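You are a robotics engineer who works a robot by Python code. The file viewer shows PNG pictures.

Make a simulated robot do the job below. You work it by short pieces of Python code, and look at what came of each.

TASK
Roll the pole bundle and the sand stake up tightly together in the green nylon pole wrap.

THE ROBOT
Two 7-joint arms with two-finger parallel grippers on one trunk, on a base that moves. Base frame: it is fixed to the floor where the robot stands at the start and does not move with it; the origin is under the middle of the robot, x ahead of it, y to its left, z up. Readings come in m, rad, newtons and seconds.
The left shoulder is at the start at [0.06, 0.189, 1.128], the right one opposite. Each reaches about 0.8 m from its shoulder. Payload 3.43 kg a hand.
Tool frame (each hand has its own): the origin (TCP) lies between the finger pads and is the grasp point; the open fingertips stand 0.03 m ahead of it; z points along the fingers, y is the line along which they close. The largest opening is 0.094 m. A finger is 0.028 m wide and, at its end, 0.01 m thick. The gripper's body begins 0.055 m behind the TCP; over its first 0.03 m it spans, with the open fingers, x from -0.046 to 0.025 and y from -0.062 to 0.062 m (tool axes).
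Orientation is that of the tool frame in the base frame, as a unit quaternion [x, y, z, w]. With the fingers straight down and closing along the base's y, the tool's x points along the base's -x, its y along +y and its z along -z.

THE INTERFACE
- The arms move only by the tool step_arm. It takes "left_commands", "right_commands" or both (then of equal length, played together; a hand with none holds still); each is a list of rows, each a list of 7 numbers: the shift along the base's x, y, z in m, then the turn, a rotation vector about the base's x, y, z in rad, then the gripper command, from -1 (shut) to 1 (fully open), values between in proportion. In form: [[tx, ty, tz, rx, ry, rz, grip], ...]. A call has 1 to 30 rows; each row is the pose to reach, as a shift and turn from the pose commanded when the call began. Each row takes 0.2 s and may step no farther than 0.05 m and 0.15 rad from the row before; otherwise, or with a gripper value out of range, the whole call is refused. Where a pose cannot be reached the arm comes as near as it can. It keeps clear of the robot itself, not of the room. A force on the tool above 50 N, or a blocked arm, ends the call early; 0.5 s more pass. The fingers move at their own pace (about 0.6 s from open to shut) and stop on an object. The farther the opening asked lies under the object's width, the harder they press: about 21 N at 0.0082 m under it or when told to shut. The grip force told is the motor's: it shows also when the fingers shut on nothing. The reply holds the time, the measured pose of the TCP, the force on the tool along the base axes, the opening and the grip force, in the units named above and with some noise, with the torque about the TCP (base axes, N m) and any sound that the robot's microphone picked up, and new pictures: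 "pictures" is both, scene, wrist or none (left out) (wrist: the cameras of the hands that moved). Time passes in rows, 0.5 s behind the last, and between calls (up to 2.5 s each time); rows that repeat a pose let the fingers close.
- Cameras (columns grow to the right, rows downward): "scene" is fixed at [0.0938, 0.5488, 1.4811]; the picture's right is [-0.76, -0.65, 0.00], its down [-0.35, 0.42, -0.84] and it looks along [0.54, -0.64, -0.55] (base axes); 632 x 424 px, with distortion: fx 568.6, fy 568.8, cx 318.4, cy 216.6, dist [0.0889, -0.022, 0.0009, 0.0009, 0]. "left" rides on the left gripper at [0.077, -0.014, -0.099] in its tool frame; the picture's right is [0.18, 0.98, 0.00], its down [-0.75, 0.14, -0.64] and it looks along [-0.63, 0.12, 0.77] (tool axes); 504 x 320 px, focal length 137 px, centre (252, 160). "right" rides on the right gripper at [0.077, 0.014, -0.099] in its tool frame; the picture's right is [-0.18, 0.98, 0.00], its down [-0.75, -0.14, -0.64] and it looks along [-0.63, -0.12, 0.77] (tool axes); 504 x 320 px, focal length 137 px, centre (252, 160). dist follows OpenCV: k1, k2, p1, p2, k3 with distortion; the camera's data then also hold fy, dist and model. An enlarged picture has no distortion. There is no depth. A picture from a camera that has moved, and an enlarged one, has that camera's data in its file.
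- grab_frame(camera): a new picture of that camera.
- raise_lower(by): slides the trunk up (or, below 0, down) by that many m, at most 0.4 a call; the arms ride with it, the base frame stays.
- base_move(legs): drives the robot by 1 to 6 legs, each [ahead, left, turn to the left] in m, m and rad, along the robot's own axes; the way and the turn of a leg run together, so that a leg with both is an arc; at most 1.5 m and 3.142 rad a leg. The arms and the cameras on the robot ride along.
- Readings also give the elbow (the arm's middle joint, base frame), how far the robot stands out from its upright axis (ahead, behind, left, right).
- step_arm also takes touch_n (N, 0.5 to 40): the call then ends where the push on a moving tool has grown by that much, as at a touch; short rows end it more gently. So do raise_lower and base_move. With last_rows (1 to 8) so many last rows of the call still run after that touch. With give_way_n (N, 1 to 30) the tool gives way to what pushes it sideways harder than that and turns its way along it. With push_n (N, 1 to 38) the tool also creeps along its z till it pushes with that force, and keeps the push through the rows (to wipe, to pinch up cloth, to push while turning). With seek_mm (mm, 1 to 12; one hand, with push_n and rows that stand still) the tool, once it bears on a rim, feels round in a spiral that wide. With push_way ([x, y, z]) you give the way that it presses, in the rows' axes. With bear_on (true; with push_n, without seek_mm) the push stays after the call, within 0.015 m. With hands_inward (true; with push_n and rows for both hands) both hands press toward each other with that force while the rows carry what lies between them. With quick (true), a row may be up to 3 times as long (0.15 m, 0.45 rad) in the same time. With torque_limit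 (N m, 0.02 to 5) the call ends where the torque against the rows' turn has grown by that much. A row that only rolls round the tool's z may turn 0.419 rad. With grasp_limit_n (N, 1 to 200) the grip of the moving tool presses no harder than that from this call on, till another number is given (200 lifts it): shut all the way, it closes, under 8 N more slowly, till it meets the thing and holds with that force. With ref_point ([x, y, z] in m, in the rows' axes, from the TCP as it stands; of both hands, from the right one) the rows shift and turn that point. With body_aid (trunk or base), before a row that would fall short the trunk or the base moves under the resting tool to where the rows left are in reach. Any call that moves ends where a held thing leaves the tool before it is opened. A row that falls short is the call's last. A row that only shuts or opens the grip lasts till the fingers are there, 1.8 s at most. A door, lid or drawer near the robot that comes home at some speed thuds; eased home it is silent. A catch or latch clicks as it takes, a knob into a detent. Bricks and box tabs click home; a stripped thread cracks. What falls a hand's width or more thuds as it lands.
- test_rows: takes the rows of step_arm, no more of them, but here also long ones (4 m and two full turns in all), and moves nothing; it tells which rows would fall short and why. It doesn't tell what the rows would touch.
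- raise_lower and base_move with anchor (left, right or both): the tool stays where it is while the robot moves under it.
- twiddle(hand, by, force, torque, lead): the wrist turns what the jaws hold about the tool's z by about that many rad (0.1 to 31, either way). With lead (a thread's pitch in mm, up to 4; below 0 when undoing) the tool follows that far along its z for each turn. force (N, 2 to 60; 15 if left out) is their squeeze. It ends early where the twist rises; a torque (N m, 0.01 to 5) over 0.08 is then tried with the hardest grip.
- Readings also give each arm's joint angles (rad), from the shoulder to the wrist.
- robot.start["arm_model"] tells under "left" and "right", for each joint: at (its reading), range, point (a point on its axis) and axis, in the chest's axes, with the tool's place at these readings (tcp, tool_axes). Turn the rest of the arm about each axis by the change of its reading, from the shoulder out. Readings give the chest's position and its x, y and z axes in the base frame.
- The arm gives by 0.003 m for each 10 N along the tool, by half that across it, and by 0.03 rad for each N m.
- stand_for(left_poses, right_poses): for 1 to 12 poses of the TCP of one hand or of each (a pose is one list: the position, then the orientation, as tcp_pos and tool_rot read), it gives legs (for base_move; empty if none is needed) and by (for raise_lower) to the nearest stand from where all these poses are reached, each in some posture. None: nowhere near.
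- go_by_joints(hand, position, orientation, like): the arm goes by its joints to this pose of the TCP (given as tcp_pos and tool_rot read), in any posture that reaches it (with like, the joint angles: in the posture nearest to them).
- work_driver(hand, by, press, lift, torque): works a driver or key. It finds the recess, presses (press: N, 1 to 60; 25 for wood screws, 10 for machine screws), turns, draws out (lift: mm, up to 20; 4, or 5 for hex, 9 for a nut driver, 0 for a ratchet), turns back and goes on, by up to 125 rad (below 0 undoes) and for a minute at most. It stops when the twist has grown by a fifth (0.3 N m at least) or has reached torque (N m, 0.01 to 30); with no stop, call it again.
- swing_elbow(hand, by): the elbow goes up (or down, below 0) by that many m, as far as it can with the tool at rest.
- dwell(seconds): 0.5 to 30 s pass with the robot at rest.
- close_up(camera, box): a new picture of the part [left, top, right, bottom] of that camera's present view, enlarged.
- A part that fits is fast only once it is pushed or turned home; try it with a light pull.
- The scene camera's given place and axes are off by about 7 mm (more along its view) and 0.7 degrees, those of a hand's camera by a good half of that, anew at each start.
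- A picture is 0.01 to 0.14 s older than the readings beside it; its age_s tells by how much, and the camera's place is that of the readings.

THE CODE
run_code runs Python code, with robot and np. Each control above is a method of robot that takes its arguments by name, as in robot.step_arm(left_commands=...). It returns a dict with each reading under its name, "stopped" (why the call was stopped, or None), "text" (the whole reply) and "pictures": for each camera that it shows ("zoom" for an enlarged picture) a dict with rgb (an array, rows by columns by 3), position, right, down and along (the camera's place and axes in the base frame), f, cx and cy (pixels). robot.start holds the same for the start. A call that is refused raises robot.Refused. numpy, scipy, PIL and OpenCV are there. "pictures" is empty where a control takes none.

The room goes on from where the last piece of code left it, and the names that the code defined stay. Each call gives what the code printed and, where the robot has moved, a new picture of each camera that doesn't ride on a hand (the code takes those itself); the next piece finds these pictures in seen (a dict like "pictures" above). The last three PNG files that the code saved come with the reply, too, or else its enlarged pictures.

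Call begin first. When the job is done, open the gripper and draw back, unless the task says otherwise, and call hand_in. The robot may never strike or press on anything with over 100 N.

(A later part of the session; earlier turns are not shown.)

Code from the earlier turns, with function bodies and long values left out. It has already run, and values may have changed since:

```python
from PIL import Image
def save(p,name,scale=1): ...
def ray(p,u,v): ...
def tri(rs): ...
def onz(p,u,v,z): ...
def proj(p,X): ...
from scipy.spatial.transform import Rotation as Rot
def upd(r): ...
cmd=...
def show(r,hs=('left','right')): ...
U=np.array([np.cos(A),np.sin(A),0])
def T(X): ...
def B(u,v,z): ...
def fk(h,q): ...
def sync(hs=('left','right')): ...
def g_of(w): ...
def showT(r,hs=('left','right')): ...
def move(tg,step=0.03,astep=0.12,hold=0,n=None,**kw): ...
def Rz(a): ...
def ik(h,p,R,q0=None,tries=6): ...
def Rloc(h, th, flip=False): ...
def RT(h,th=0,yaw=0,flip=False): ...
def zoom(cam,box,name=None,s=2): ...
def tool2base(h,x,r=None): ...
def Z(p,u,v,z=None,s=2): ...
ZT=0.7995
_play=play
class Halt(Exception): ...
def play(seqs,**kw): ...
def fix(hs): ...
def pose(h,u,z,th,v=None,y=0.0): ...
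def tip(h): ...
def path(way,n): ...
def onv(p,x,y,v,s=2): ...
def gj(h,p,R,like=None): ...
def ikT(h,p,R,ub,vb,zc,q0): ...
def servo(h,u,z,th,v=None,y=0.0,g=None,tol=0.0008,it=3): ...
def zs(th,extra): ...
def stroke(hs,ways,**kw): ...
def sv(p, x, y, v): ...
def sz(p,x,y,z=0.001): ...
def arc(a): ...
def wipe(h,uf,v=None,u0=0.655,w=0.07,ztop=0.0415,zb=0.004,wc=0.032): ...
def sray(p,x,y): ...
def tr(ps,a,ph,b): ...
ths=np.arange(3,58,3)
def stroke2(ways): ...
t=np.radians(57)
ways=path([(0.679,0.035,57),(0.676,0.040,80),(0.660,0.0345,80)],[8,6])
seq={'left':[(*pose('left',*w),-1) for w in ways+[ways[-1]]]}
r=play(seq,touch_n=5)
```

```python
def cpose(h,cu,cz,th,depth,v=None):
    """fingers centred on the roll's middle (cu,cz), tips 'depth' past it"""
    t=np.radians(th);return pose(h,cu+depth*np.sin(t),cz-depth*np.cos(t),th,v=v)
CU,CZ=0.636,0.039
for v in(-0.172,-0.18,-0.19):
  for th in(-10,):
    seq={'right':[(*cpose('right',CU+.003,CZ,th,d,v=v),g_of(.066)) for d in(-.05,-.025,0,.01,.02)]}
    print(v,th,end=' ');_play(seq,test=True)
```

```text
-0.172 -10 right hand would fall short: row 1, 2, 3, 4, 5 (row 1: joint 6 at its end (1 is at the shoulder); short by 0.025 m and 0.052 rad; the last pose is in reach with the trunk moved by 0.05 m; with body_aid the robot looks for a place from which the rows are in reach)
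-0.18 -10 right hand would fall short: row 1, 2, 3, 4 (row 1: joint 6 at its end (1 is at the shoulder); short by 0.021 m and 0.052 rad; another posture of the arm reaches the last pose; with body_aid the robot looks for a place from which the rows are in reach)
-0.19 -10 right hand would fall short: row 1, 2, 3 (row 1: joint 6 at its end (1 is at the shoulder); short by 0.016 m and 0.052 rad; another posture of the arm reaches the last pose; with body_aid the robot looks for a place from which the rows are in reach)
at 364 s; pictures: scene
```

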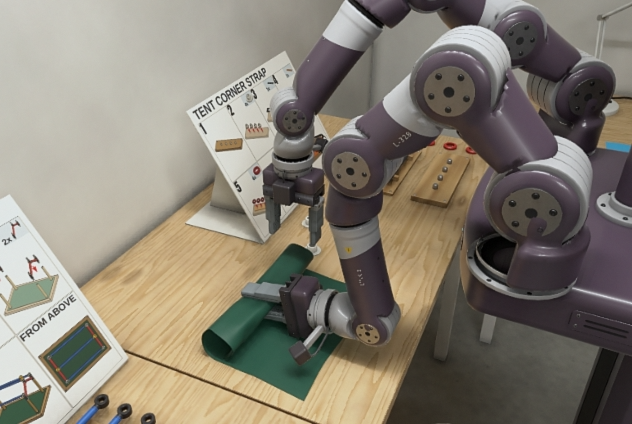

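```python
r=upd(robot.base_move(legs=[[0.03,0,0]],anchor='left'));print(r['stopped'],r['robot x, y, heading'],T(r['chest position']),r['left_joint angles']);sync()
print(tip('left'),tip('right'),r['left_opening'])
for v in(-0.172,-0.18):
  for th in(-10,-7):
    seq={'right':[(*cpose('right',CU+.003,CZ,th,d,v=v),g_of(.066)) for d in(-.05,-.025,0,.01,.02)]}
    print(v,th,end=' ');_play(seq,test=True)
```

```text
None [0.2903, -0.2464, 0.273] [ 0.2167 -0.316   1.1502] [-0.003, 0.716, 1.524, 1.236, 0.003, -1.728, -1.571]
(array([ 0.6598, -0.1264,  0.0355]), 80.0) (array([ 0.6555, -0.2444,  0.1008]), -0.1) 0.0254
-0.172 -10 right hand would fall short: row 1 (row 1: joint 6 at its end (1 is at the shoulder); short by 0.011 m and 0.017 rad; another posture of the arm reaches the last pose; with body_aid the robot looks for a place from which the rows are in reach)
-0.172 -7 every row is in reach
-0.18 -10 right hand would fall short: row 1 (row 1: joint 6 at its end (1 is at the shoulder); short by 0.007 m and 0.017 rad; another posture of the arm reaches the last pose; with body_aid the robot looks for a place from which the rows are in reach)
-0.18 -7 every row is in reach
at 365 s; pictures: scene
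```

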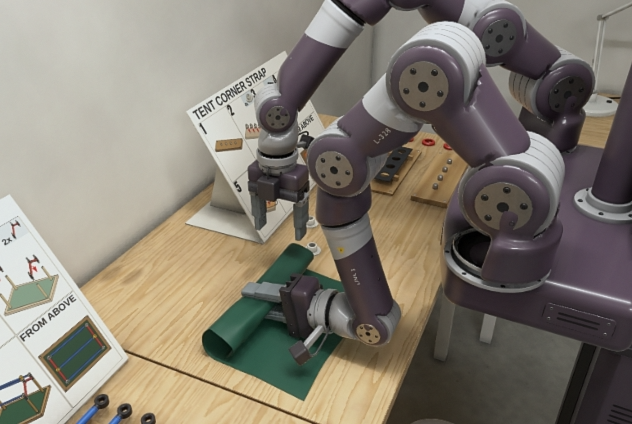

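```python
VB=-0.176;CZ=0.0395
move({'right':(*cpose('right',CU+.003,CZ,-7,-.05,v=VB),g_of(.066))},step=.012,astep=.06,hold=1,quiet=True)
fix(['right'])
r=move({'right':(*cpose('right',CU+.003,CZ,-8,0.004,v=VB),g_of(.066))},step=.006,touch_n=3);print(tip('right'))
cr=zoom('right',[150,30,370,200],'z.png')
play({'right':[(*cpose('right',CU+.003*(x-.042)/.024,CZ,-8,0.004,v=VB),g_of(x)) for x in(.062,.058,.054,.050,.046,.042,.042)]})
r=move({'right':(*cpose('right',CU,CZ,-8,0.020,v=VB),None)},step=.003,hold=1);print(tip('right'))
cr=zoom('right',[150,30,370,200],'z3.png')
c2=zoom('scene',[180,220,340,370],'z2.png')
```

```text
right uvz [ 0.6437 -0.1773  0.8649] z [-0.137  0.001 -0.991] y [-0.991 -0.001  0.137] F [-0.3 -0.6  0.4] open 0.0654 gf 0.1
(array([ 0.6396, -0.1772,  0.0357]), -7.8)
right uvz [ 0.6409 -0.1769  0.8653] z [-0.133 -0.003 -0.991] y [-0.991  0.001  0.133] F [ 1.3 -1.1 -0.2] open 0.0418 gf 0.1
right uvz [ 0.6402 -0.1774  0.8505] z [-0.133 -0.003 -0.991] y [-0.991  0.001  0.133] F [0.8 1.  3.9] open 0.0422 gf 0.9
(array([ 0.6362, -0.1775,  0.0213]), -7.6)
at 374 s; pictures: scene, z.png, z3.png, z2.png
```

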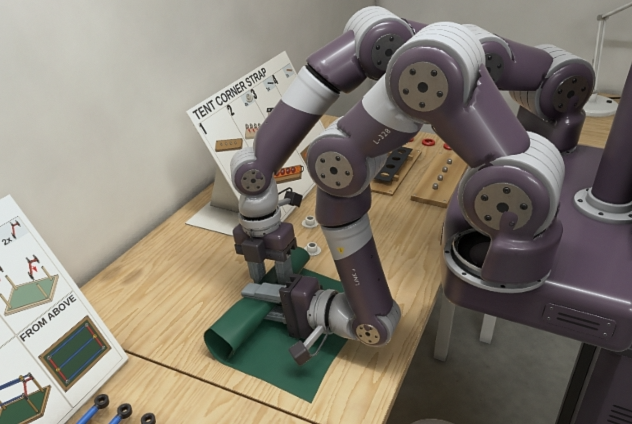

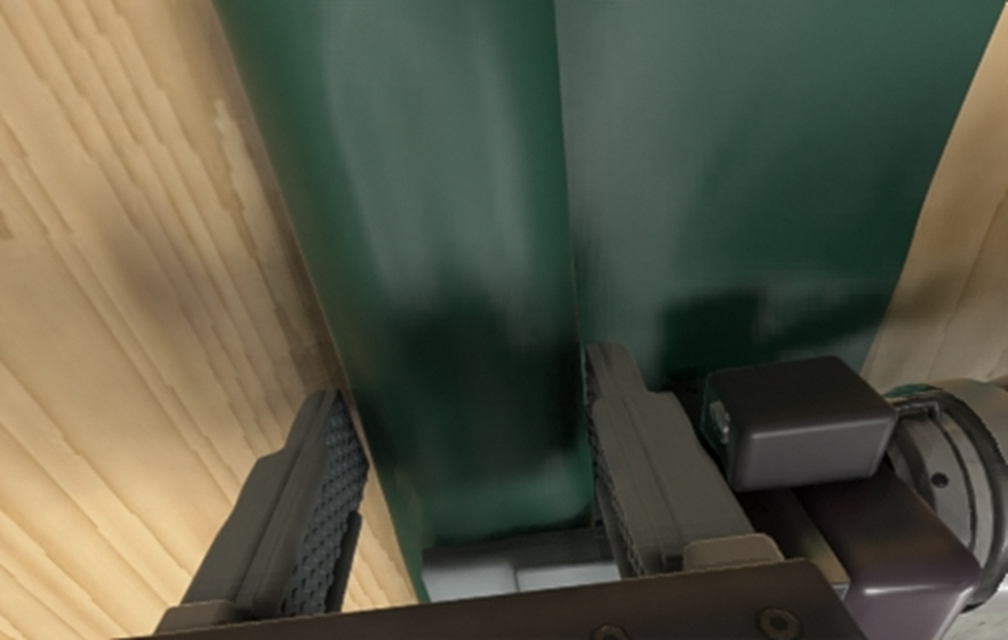

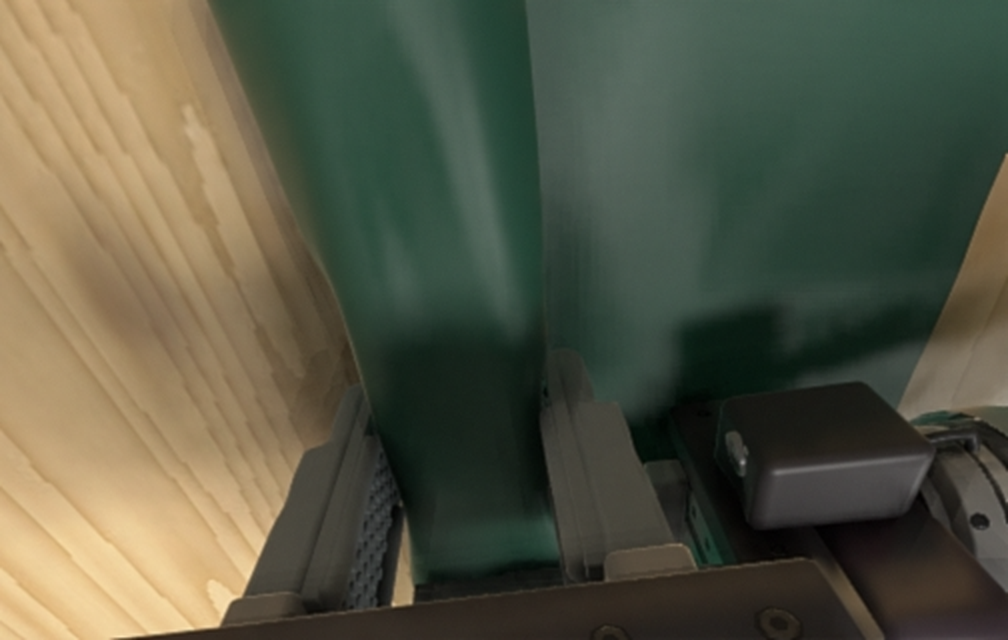

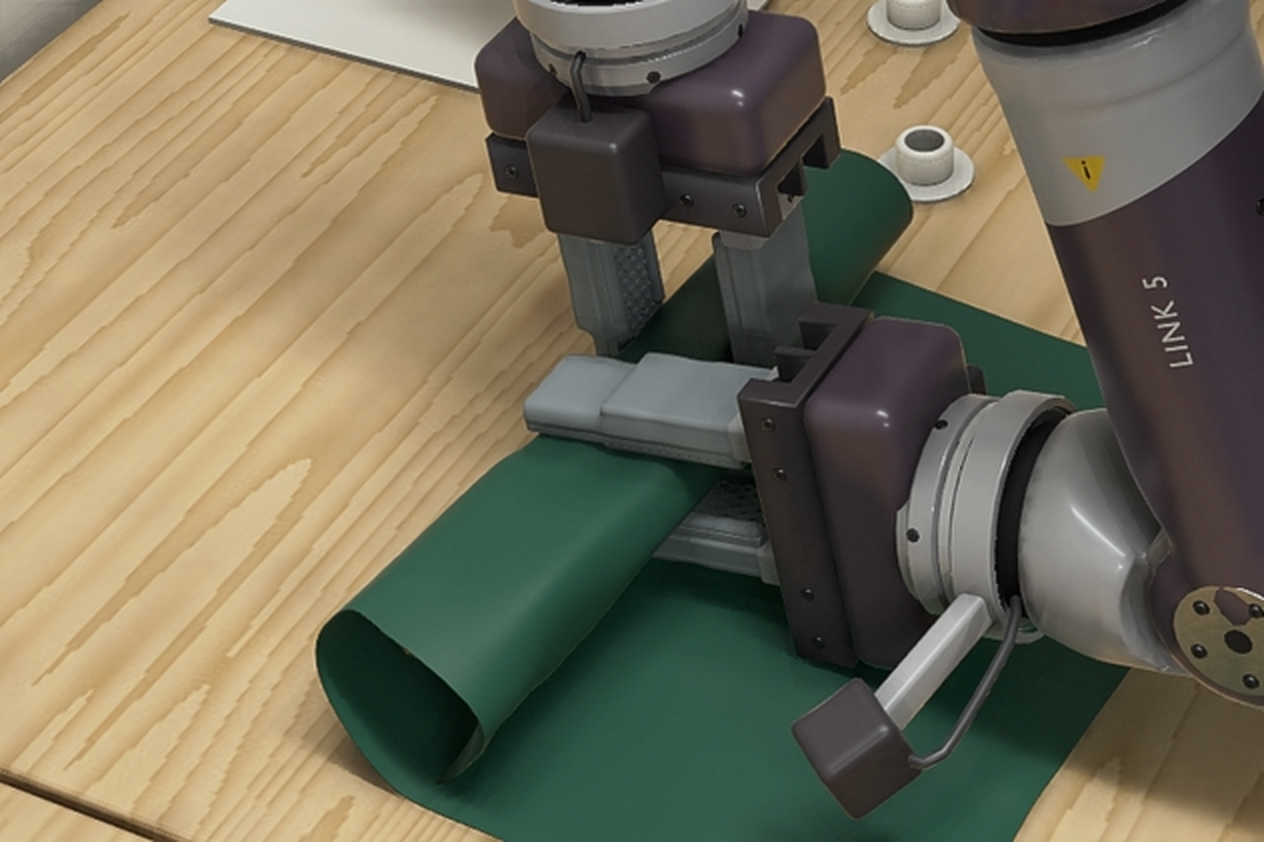

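```python
r=move({'right':(*cpose('right',CU,CZ,-8,0.0185,v=VB),-1)},hold=4,grasp_limit_n=20);showT(r)
if 0.033<r['right_opening']<0.043:
    r=move({'left':(None,None,g_of(.036))},hold=2);showT(r)
    c2=zoom('scene',[180,220,340,370],'z.png')
    t=np.radians(80);u0,z0=0.6598,0.0355
    r=move({'left':(*pose('left',u0-.035,z0+.002,80),None)},step=.008,quiet=True)
    r=move({'left':(*pose('left',u0-.068,z0+.008,72),None)},step=.008,hold=1);showT(r);print(r['left_joint angles'])
cr=zoom('right',[150,0,370,200],'z3.png')
c2=zoom('scene',[180,220,340,370],'z2.png')
```

```text
right uvz [ 0.64   -0.1766  0.851 ] z [-0.13  -0.001 -0.992] y [-0.992  0.     0.13 ] F [ 4.1 -0.4  1.7] open 0.0394 gf 21.1
left uvz [ 0.6298 -0.1254  0.8393] z [ 0.984  0.001 -0.178] y [ 0.178 -0.003  0.984] F [-2.8  0.  -2.8] open 0.0255 gf 13.0
right uvz [ 0.64   -0.1766  0.851 ] z [-0.13  -0.001 -0.992] y [-0.992  0.     0.13 ] F [ 4.1 -0.4  1.7] open 0.0394 gf 21.1
left uvz [ 0.6289 -0.1273  0.839 ] z [ 0.984 -0.001 -0.177] y [0.177 0.002 0.984] F [ 0.   0.  -0.1] open 0.0356 gf 0.3
left uvz [ 0.6289 -0.1273  0.839 ] z [ 0.984 -0.001 -0.177] y [0.177 0.002 0.984] F [ 0.   0.  -0.1] open 0.0356 gf 0.3
right uvz [ 0.6406 -0.1771  0.8498] z [-0.131 -0.002 -0.991] y [-0.991 -0.002  0.131] F [ 0.4 -0.1 -0.4] open 0.0392 gf 20.9
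DEVIATION left 0.0164 0.062 ["left hand out of reach, approached as far as the arm can: row 4 (row 4: the arm would meet the robot's body; short by 0.009 m and 0.035 rad)"]
left uvz [ 0.5788 -0.1278  0.8472] z [ 0.968 -0.001 -0.249] y [ 0.249 -0.001  0.968] F [-0.4 -0.9 -0.1] open 0.0354 gf 0.1
left uvz [ 0.5788 -0.1278  0.8472] z [ 0.968 -0.001 -0.249] y [ 0.249 -0.001  0.968] F [-0.4 -0.9 -0.1] open 0.0354 gf 0.1
right uvz [ 0.6407 -0.1772  0.8497] z [-0.13  -0.004 -0.991] y [-0.991 -0.002  0.13 ] F [-0.8 -0.2 -0.8] open 0.0389 gf 18.7
[-0.014, 0.731, 1.494, 1.452, 0.014, -1.859, -1.566]
at 382 s; pictures: scene, z.png, z3.png, z2.png
```

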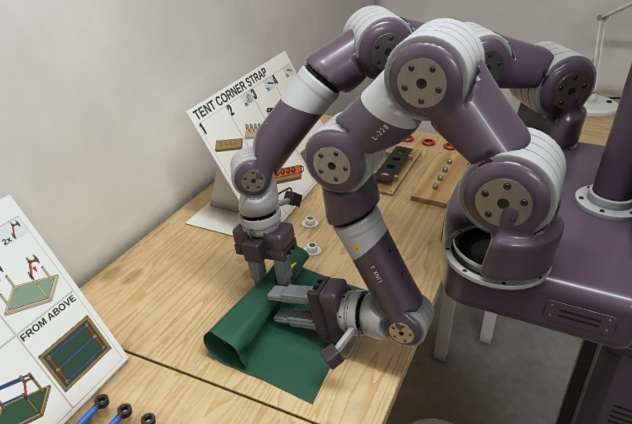

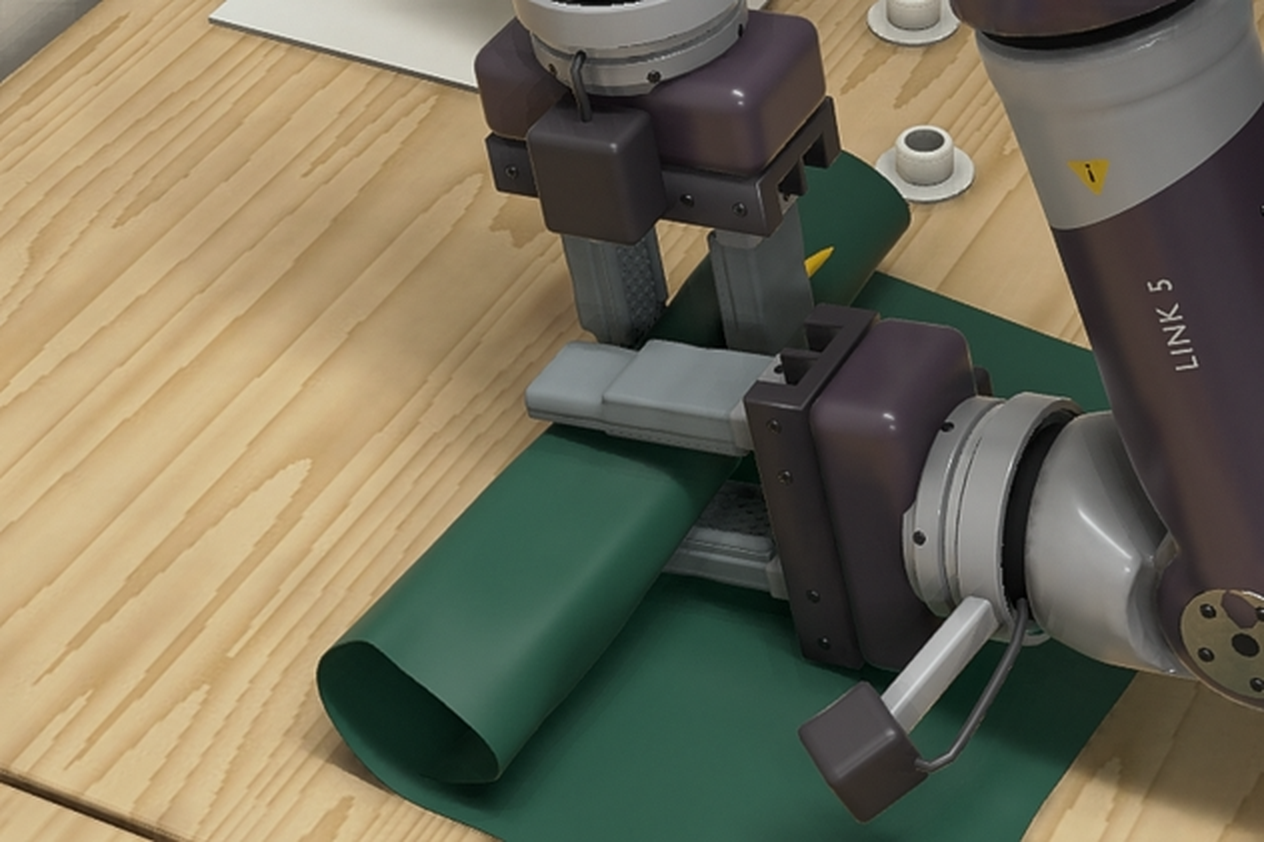

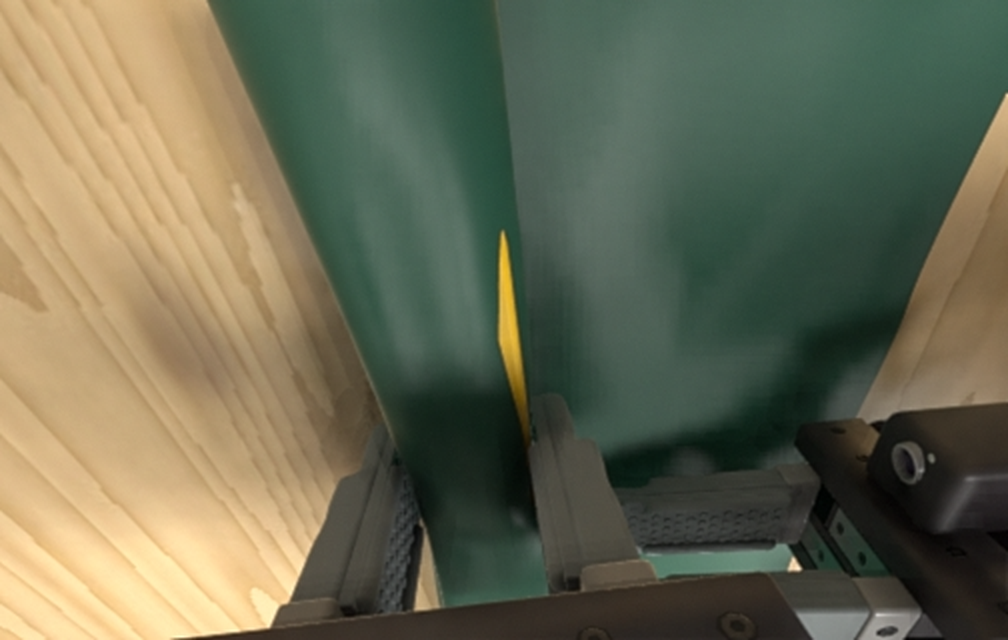

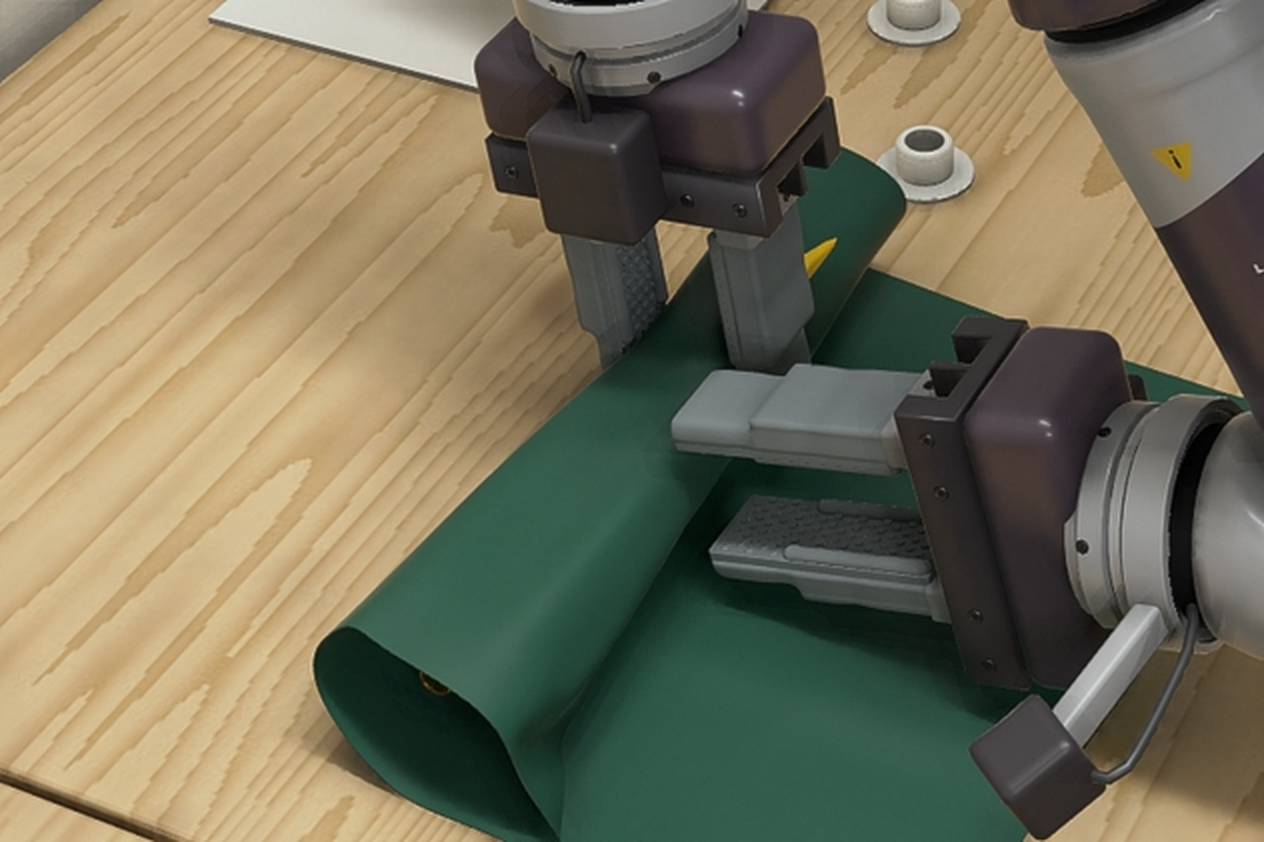

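```python
sync()
move({'right':(*cpose('right',CU+.001,CZ,0,0.0185,v=VB),None)},astep=.04,hold=1)
r=upd(robot.base_move(legs=[[-0.035,0,0]],anchor='right'));print(r['stopped'],r['robot x, y, heading'],T(r['chest position']));sync()
print(tip('left'),tip('right'),r['right_opening'])
t0,th0=tip('left')
ways=path([(t0[0],t0[2],th0),(0.565,0.06,55),(0.535,0.075,25),(0.52,0.08,0)],[5,7,6])
seq={'left':[(*pose('left',*w),g_of(.036)) for w in ways]}
_play(seq,test=True)
```

```text
right uvz [ 0.6368 -0.1744  0.8519] z [-0.009  0.008 -1.   ] y [-1.    -0.003  0.009] F [ 0.   0.1 -0.6] open 0.0395 gf 21.3
None [0.2582, -0.2565, 0.268] [ 0.1835 -0.3158  1.1537]
(array([ 0.5738, -0.1255,  0.0387]), 75.6) (array([ 0.6373, -0.1754,  0.0207]), -0.6) 0.0389
left hand would fall short: row 2, 3, 4, 5, 6, 7, 8, 9, 10, 11, 12, 13, 14, 15, 16, 17, 18 (row 2: the arm would meet the robot's body; short by 0.006 m and 0.07 rad; another posture of the arm reaches the last pose; with body_aid the robot looks for a place from which the rows are in reach)
at 387 s; pictures: scene
```

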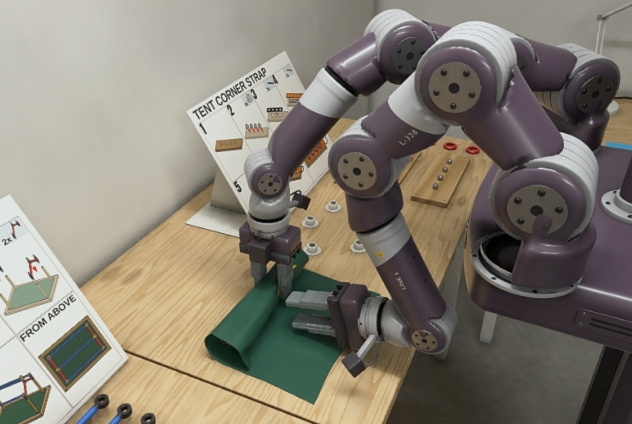

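```python
cands={'a':[(t0[0],t0[2],th0),(0.580,0.045,60),(0.570,0.05,40),(0.55,0.06,20),(0.53,0.07,0)],
'b':[(t0[0],t0[2],th0),(0.59,0.05,60),(0.585,0.06,40),(0.56,0.065,20),(0.535,0.07,0)]}
for k,w in cands.items():
    ways=path(w,[4,5,5,5]);print(k,end=' ')
    _play({'left':[(*pose('left',*x),g_of(.036)) for x in ways]},test=True)
```

```text
a left hand would fall short: row 2, 3, 4, 5, 6, 7, 8, 9, 10, 11, 12, 13, 14, 15, 16, 17, 18, 19 (row 2: the arm would meet the robot's body; short by 0.006 m and 0.087 rad; another posture of the arm reaches the last pose; with body_aid the robot looks for a place from which the rows are in reach)
b left hand would fall short: row 2, 3, 4, 5, 6, 7, 8, 9, 10, 11, 12, 13, 14, 15, 16, 17, 18, 19 (row 2: the arm would meet the robot's body; short by 0.005 m and 0.052 rad; another posture of the arm reaches the last pose; with body_aid the robot looks for a place from which the rows are in reach)
at 390 s; pictures: scene
```

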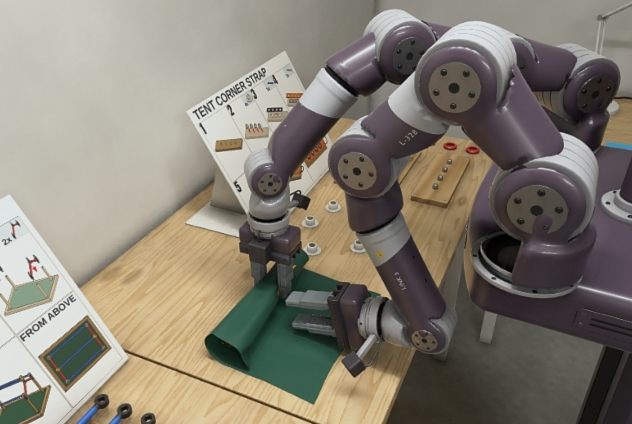

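```python
r=upd(robot.raise_lower(by=0.05,anchor='right'));print(r['stopped'],T(r['chest position']));sync()
print(tip('left'),tip('right'),r['right_opening'])
c3=zoom('scene',[180,220,340,380],'z.png')
t0,th0=tip('right')
ways=path([(t0[0],t0[2],0),(t0[0]-.004,t0[2]+.002,0),(t0[0]-.022,0.012,0),(t0[0]-.026,0.005,0)],[2,6,3])
r=play({'right':[(*pose('right',*x,v=VB),-1) for x in ways+[ways[-1]]]},touch_n=4);print(tip('right'))
cr=zoom('right',[150,0,370,200],'z3.png')
c2=zoom('scene',[180,220,340,380],'z2.png')
```

```text
None [ 0.1833 -0.3153  1.2012]
(array([ 0.5731, -0.1261,  0.089 ]), 75.6) (array([ 0.6389, -0.1761,  0.0203]), -0.4) 0.0393
right uvz [ 0.6121 -0.1762  0.8348] z [ 0.     0.003 -1.   ] y [-1. -0. -0.] F [0.1 0.2 0.8] open 0.0393 gf 19.9
(array([ 0.6121, -0.1761,  0.0053]), 0.0)
at 396 s; pictures: scene, z.png, z3.png, z2.png
```

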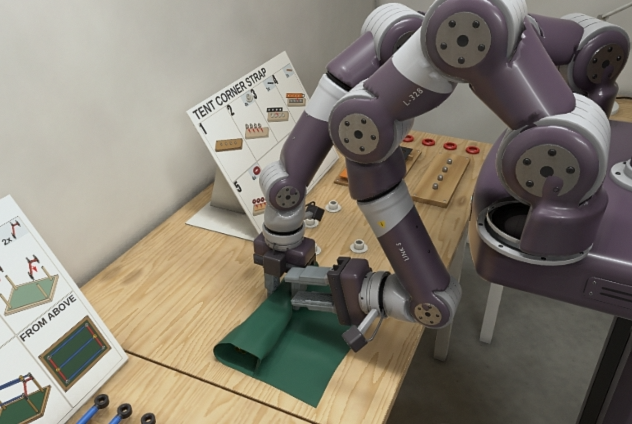

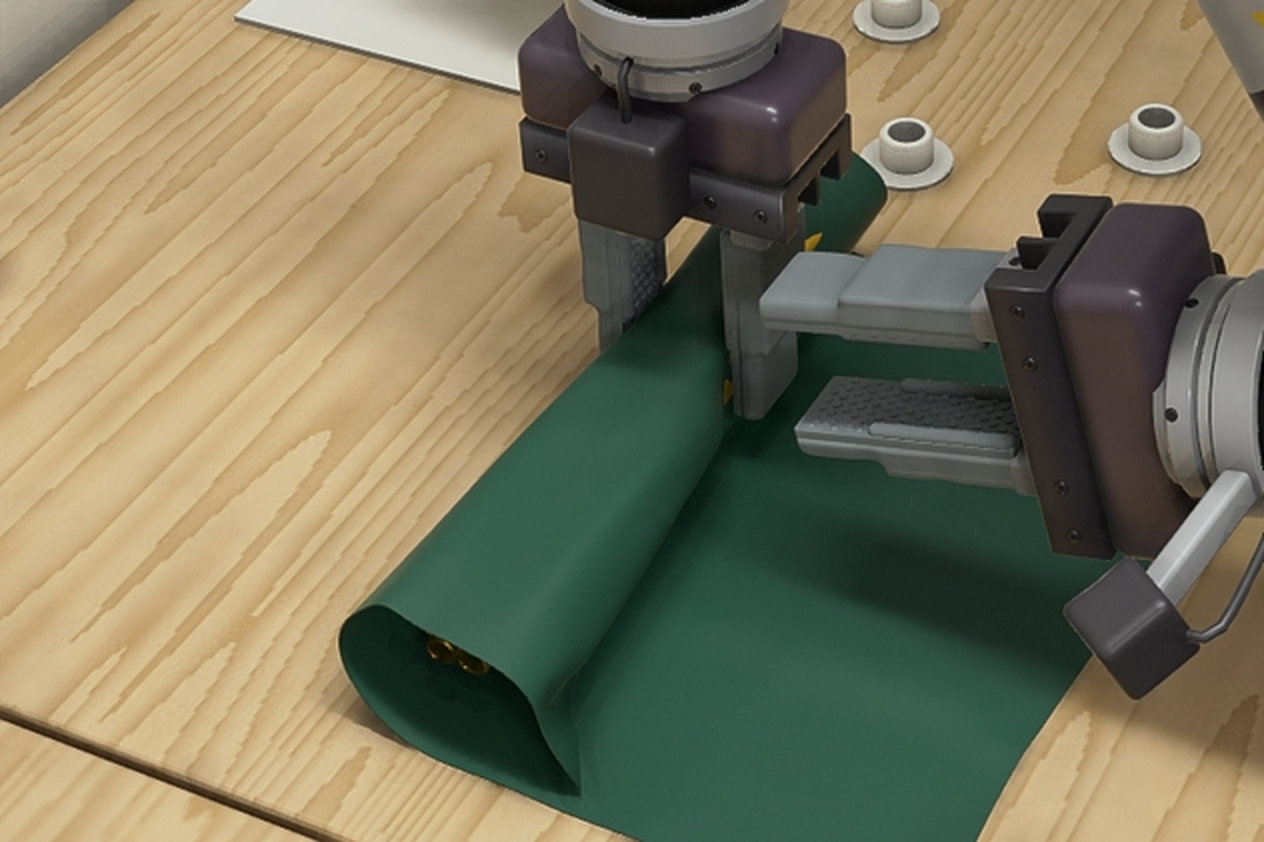

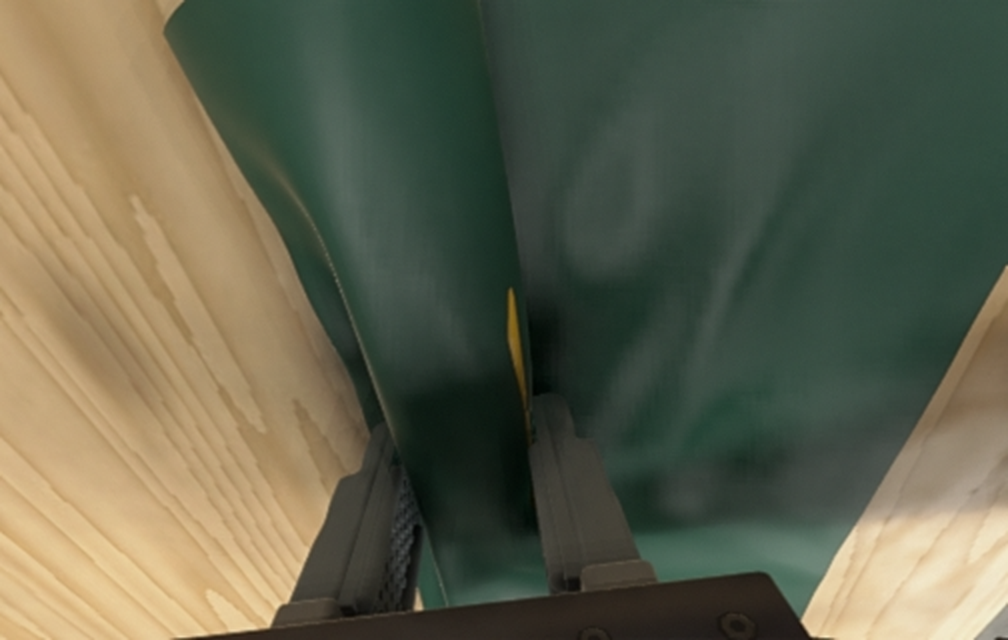

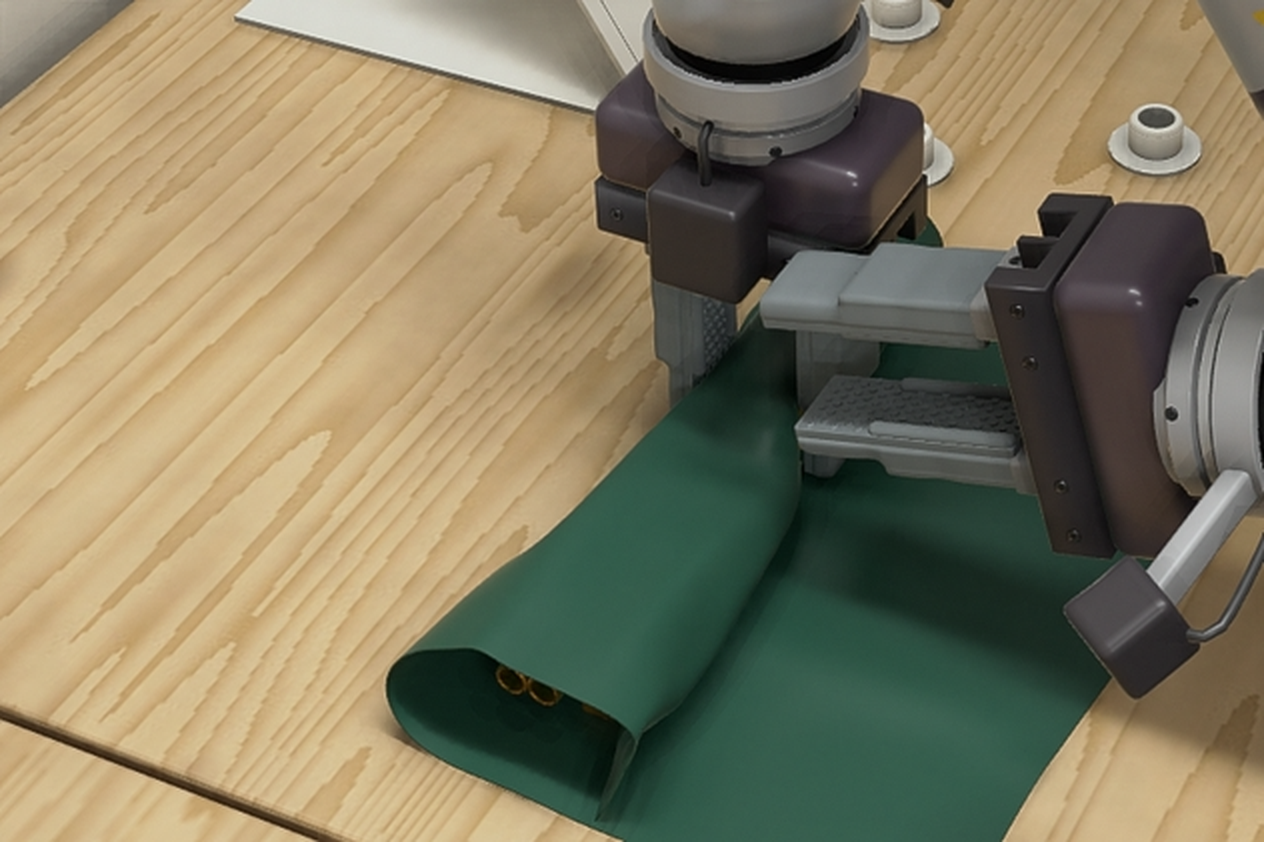

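```python
print(sv(c2,512,680,-0.043),sv(c2,543,692,-0.043),sv(c2,595,708,-0.055),sz(c2,599,821),sv(c2,640,735,-0.02),sv(c2,388,685,-0.02))
t0,th0=tip('left')
ways=path([(t0[0],t0[2],th0,-0.126),(t0[0]+.005,t0[2],th0,-0.07),(0.64,0.10,72,-0.05),(0.66,0.14,45,-0.04)],[5,6,7])
seq={'left':[(*pose('left',u,z,th,v=v),g_of(.07)) for u,z,th,v in ways]}
_play(seq,test=True)
```

```text
[0.6314 0.0047] [0.6206 0.0044] [ 0.6105 -0.0096] [ 0.5817 -0.0092  0.001 ] [0.5725 0.0301] [0.6599 0.012 ]
every row is in reach
at 396 s; pictures: scene
```

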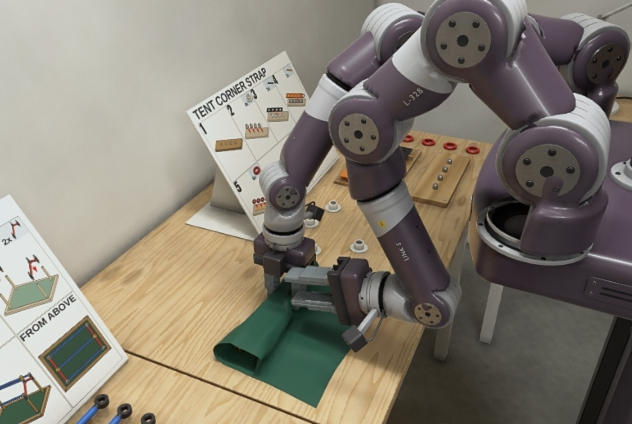

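```python
r=play(seq);print(r['left_joint angles'])
gj('left',B(0.61,-0.03,0.98),RT('left'),like=[0.25,0.6,0.2,1.8,0,0.5,-1.8])
Rl=Rot.from_rotvec(U*np.radians(-30))*RT('left')
move({'left':(B(0.60,0.0,ZT+0.11),Rl,1)},step=.015,astep=.08,quiet=True)
move({'left':(B(0.60,0.025,ZT+0.068),Rl,1)},step=.015,astep=.08,hold=1)
def look(cam,X,name,half=42,gam=.55):
    p=robot.grab_frame(camera=cam)['pictures'][cam];x,y=proj(p,X)
    box=[int(x-half),int(y-half*.635),int(x+half),int(y+half*.635)]
    c=zoom(cam,box)
    im=np.clip((c['rgb']/255.)**gam*255,0,255).astype(np.uint8)[::-1,::-1]
    Image.fromarray(im).resize((1008,640),Image.LANCZOS).save(name);return c
c=look('left',B(0.612,-0.035,ZT+.015),'z.png',half=48)
c2=zoom('scene',[180,220,340,380],'z2.png')
```

```text
left uvz [ 0.6377 -0.039   0.9617] z [ 0.709  0.001 -0.705] y [ 0.705 -0.001  0.709] F [ 0.1 -0.2 -0.2] open 0.0705 gf 0.0
[0.328, 0.269, 0.965, 1.812, -0.361, -0.7, -1.527]
None [0.255, 0.492, 0.548, 1.646, -0.002, 0.457, -1.824]
left uvz [ 0.6099 -0.0298  0.9797] z [-0.004 -0.001 -1.   ] y [ 1.     0.    -0.004] F [-0.8  0.8  0.1] open 0.0705 gf 0.1
left uvz [0.5994 0.0251 0.8685] z [ 0.004 -0.499 -0.866] y [1.    0.003 0.003] F [-0.8 -0.3 -1.1] open 0.0936 gf 0.1
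at 406 s; pictures: scene, z.png, z2.png
```

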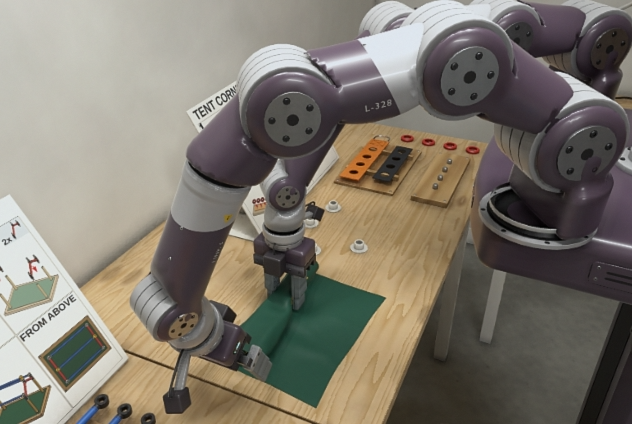

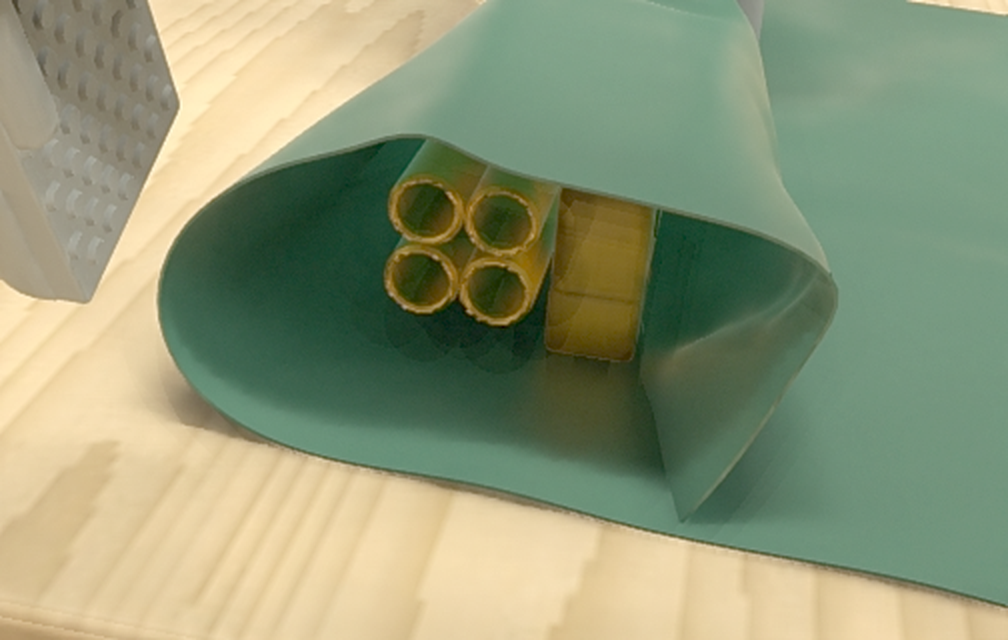

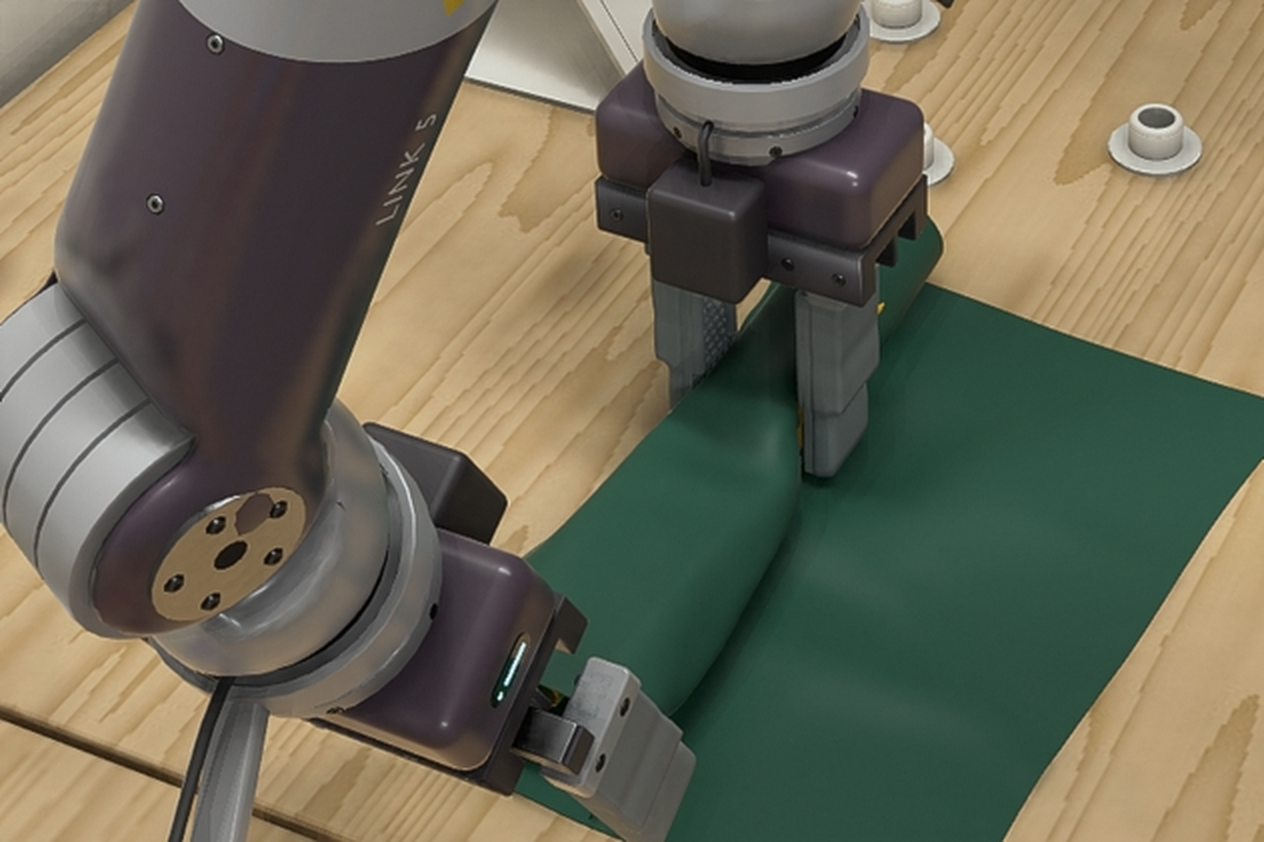

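```python
def fv(c,x,y,v): return onv(c,1008-x,640-y,v)
for v in(-0.035,-0.042):
    print(v,'tubes',[fv(c,*q,v) for q in[(426,210),(502,220),(422,279),(497,291)]],'stake',[fv(c,*q,v-.012) for q in[(546,350),(634,360),(655,210)]])
print('edge',[fv(c,*q,-0.015) for q in[(160,290),(250,180),(420,137),(660,210),(836,285),(683,520)]])
print('tip',T(Z(c,1008-683,640-520,z=ZT+.002)),T(Z(c,1008-645,640-365,z=ZT+.002)))
move({'left':(B(0.57,0.0,ZT+0.10),Rl,1)},step=.015,quiet=True)
move({'left':(*pose('left',0.545,0.06,0,v=-0.055),-1)},step=.015,astep=.08,hold=2)
c=zoom('left',[170,30,400,190],'z3.png',2)
c2=zoom('scene',[190,230,400,420],'z2.png')
```

```text
-0.035 tubes [array([0.6233, 0.0292]), array([0.6125, 0.0294]), array([0.6233, 0.0184]), array([0.6124, 0.0183])] stake [array([0.6061, 0.0031]), array([0.5927, 0.0039]), array([0.5924, 0.0288])]
-0.042 tubes [array([0.6249, 0.0257]), array([0.6137, 0.026 ]), array([0.6249, 0.0145]), array([0.6136, 0.0145])] stake [array([ 0.607, -0.001]), array([ 0.5931, -0.0003]), array([0.5927, 0.0256])]
edge [array([0.6535, 0.0216]), array([0.6415, 0.0393]), array([0.6201, 0.0485]), array([0.5902, 0.0436]), array([0.5683, 0.0373]), array([0.5823, 0.0005])]
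tip [ 0.5823 -0.013   0.8015] [ 0.5911 -0.0492  0.8015]
left uvz [ 0.5444 -0.057   0.8888] z [ 0.002 -0.003 -1.   ] y [1.    0.003 0.002] F [0.3 0.2 0.5] open 0.0272 gf 0.1
at 410 s; pictures: scene, z3.png, z2.png
```

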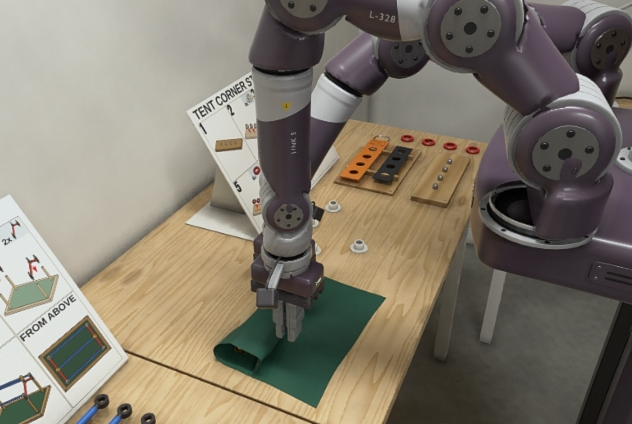

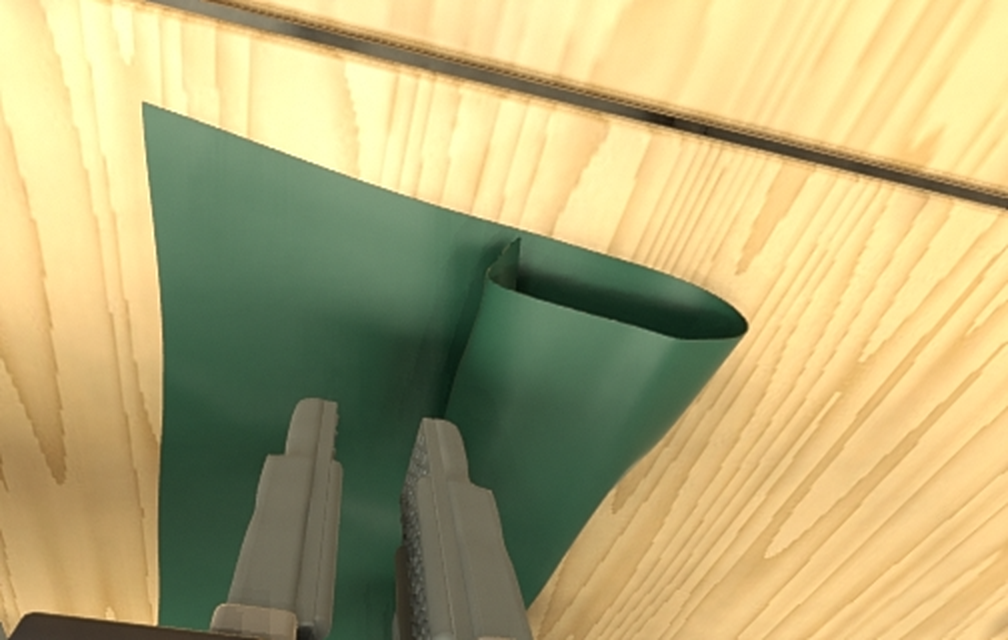

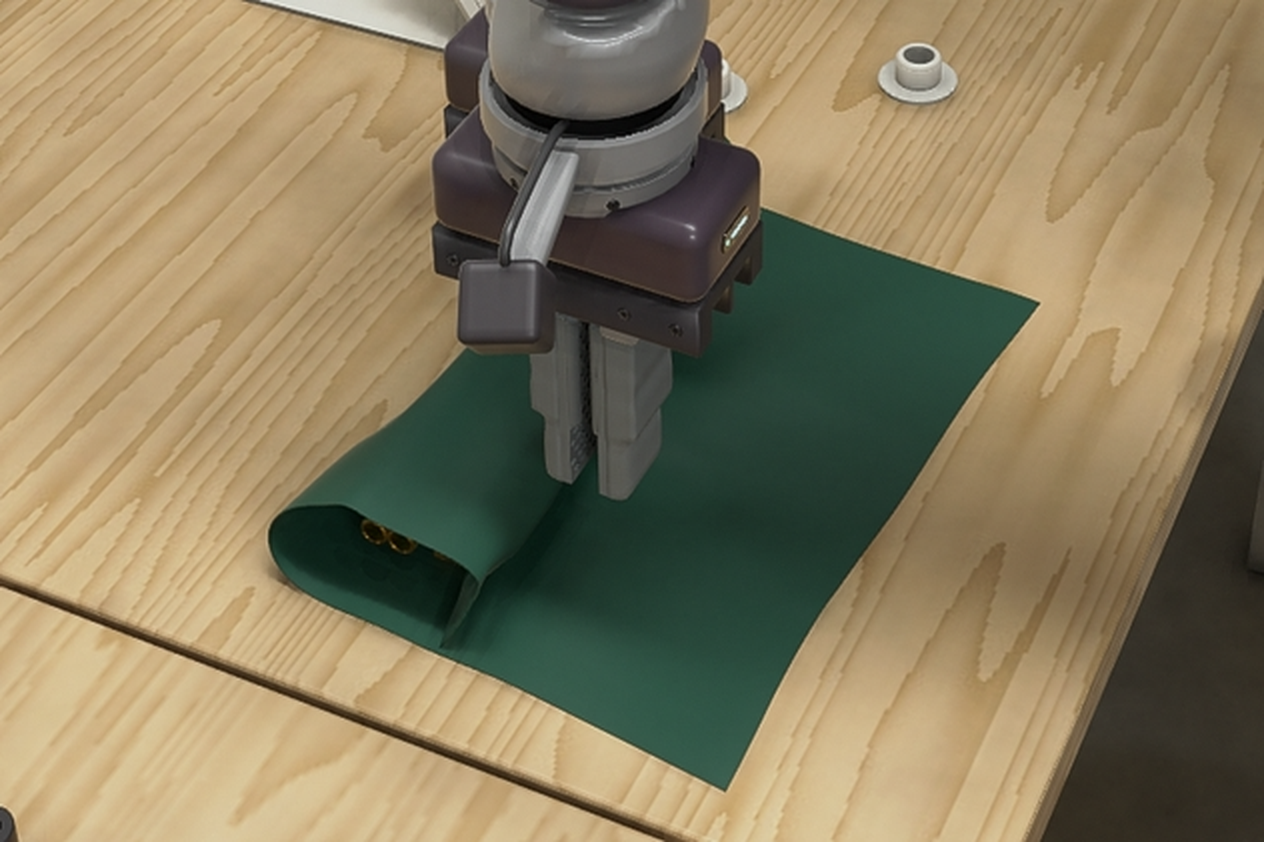

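```python
sync(['right'])
move({'right':(cmd['right']['p']+[0,0,.008],None,None)},step=.003,hold=1)
move({'left':(*pose('left',0.548,0.016,0,v=-0.055),-1)},step=.01,hold=1,quiet=True)
fix(['left'])
ways=path([(0.548,0.016),(0.562,0.012),(0.578,0.005)],[4,6])
r=play({'left':[(*pose('left',u,z,0,v=-0.055),-1) for u,z in ways+[ways[-1]]]},touch_n=3);print(tip('left'))
c=zoom('left',[170,30,400,190],'z3.png',2)
c2=zoom('scene',[200,290,320,400],'z2.png')
```

```text
right uvz [ 0.6115 -0.176   0.8428] z [ 0.     0.003 -1.   ] y [-1. -0. -0.] F [-0.4 -0.6 -0.2] open 0.0392 gf 20.5
left uvz [ 0.5773 -0.0551  0.8345] z [ 0.     0.003 -1.   ] y [1.    0.003 0.   ] F [-1.   0.4  0.7] open 0.0 gf 16.5
(array([ 0.5773, -0.055 ,  0.005 ]), 0.0)
at 415 s; pictures: scene, z3.png, z2.png
```

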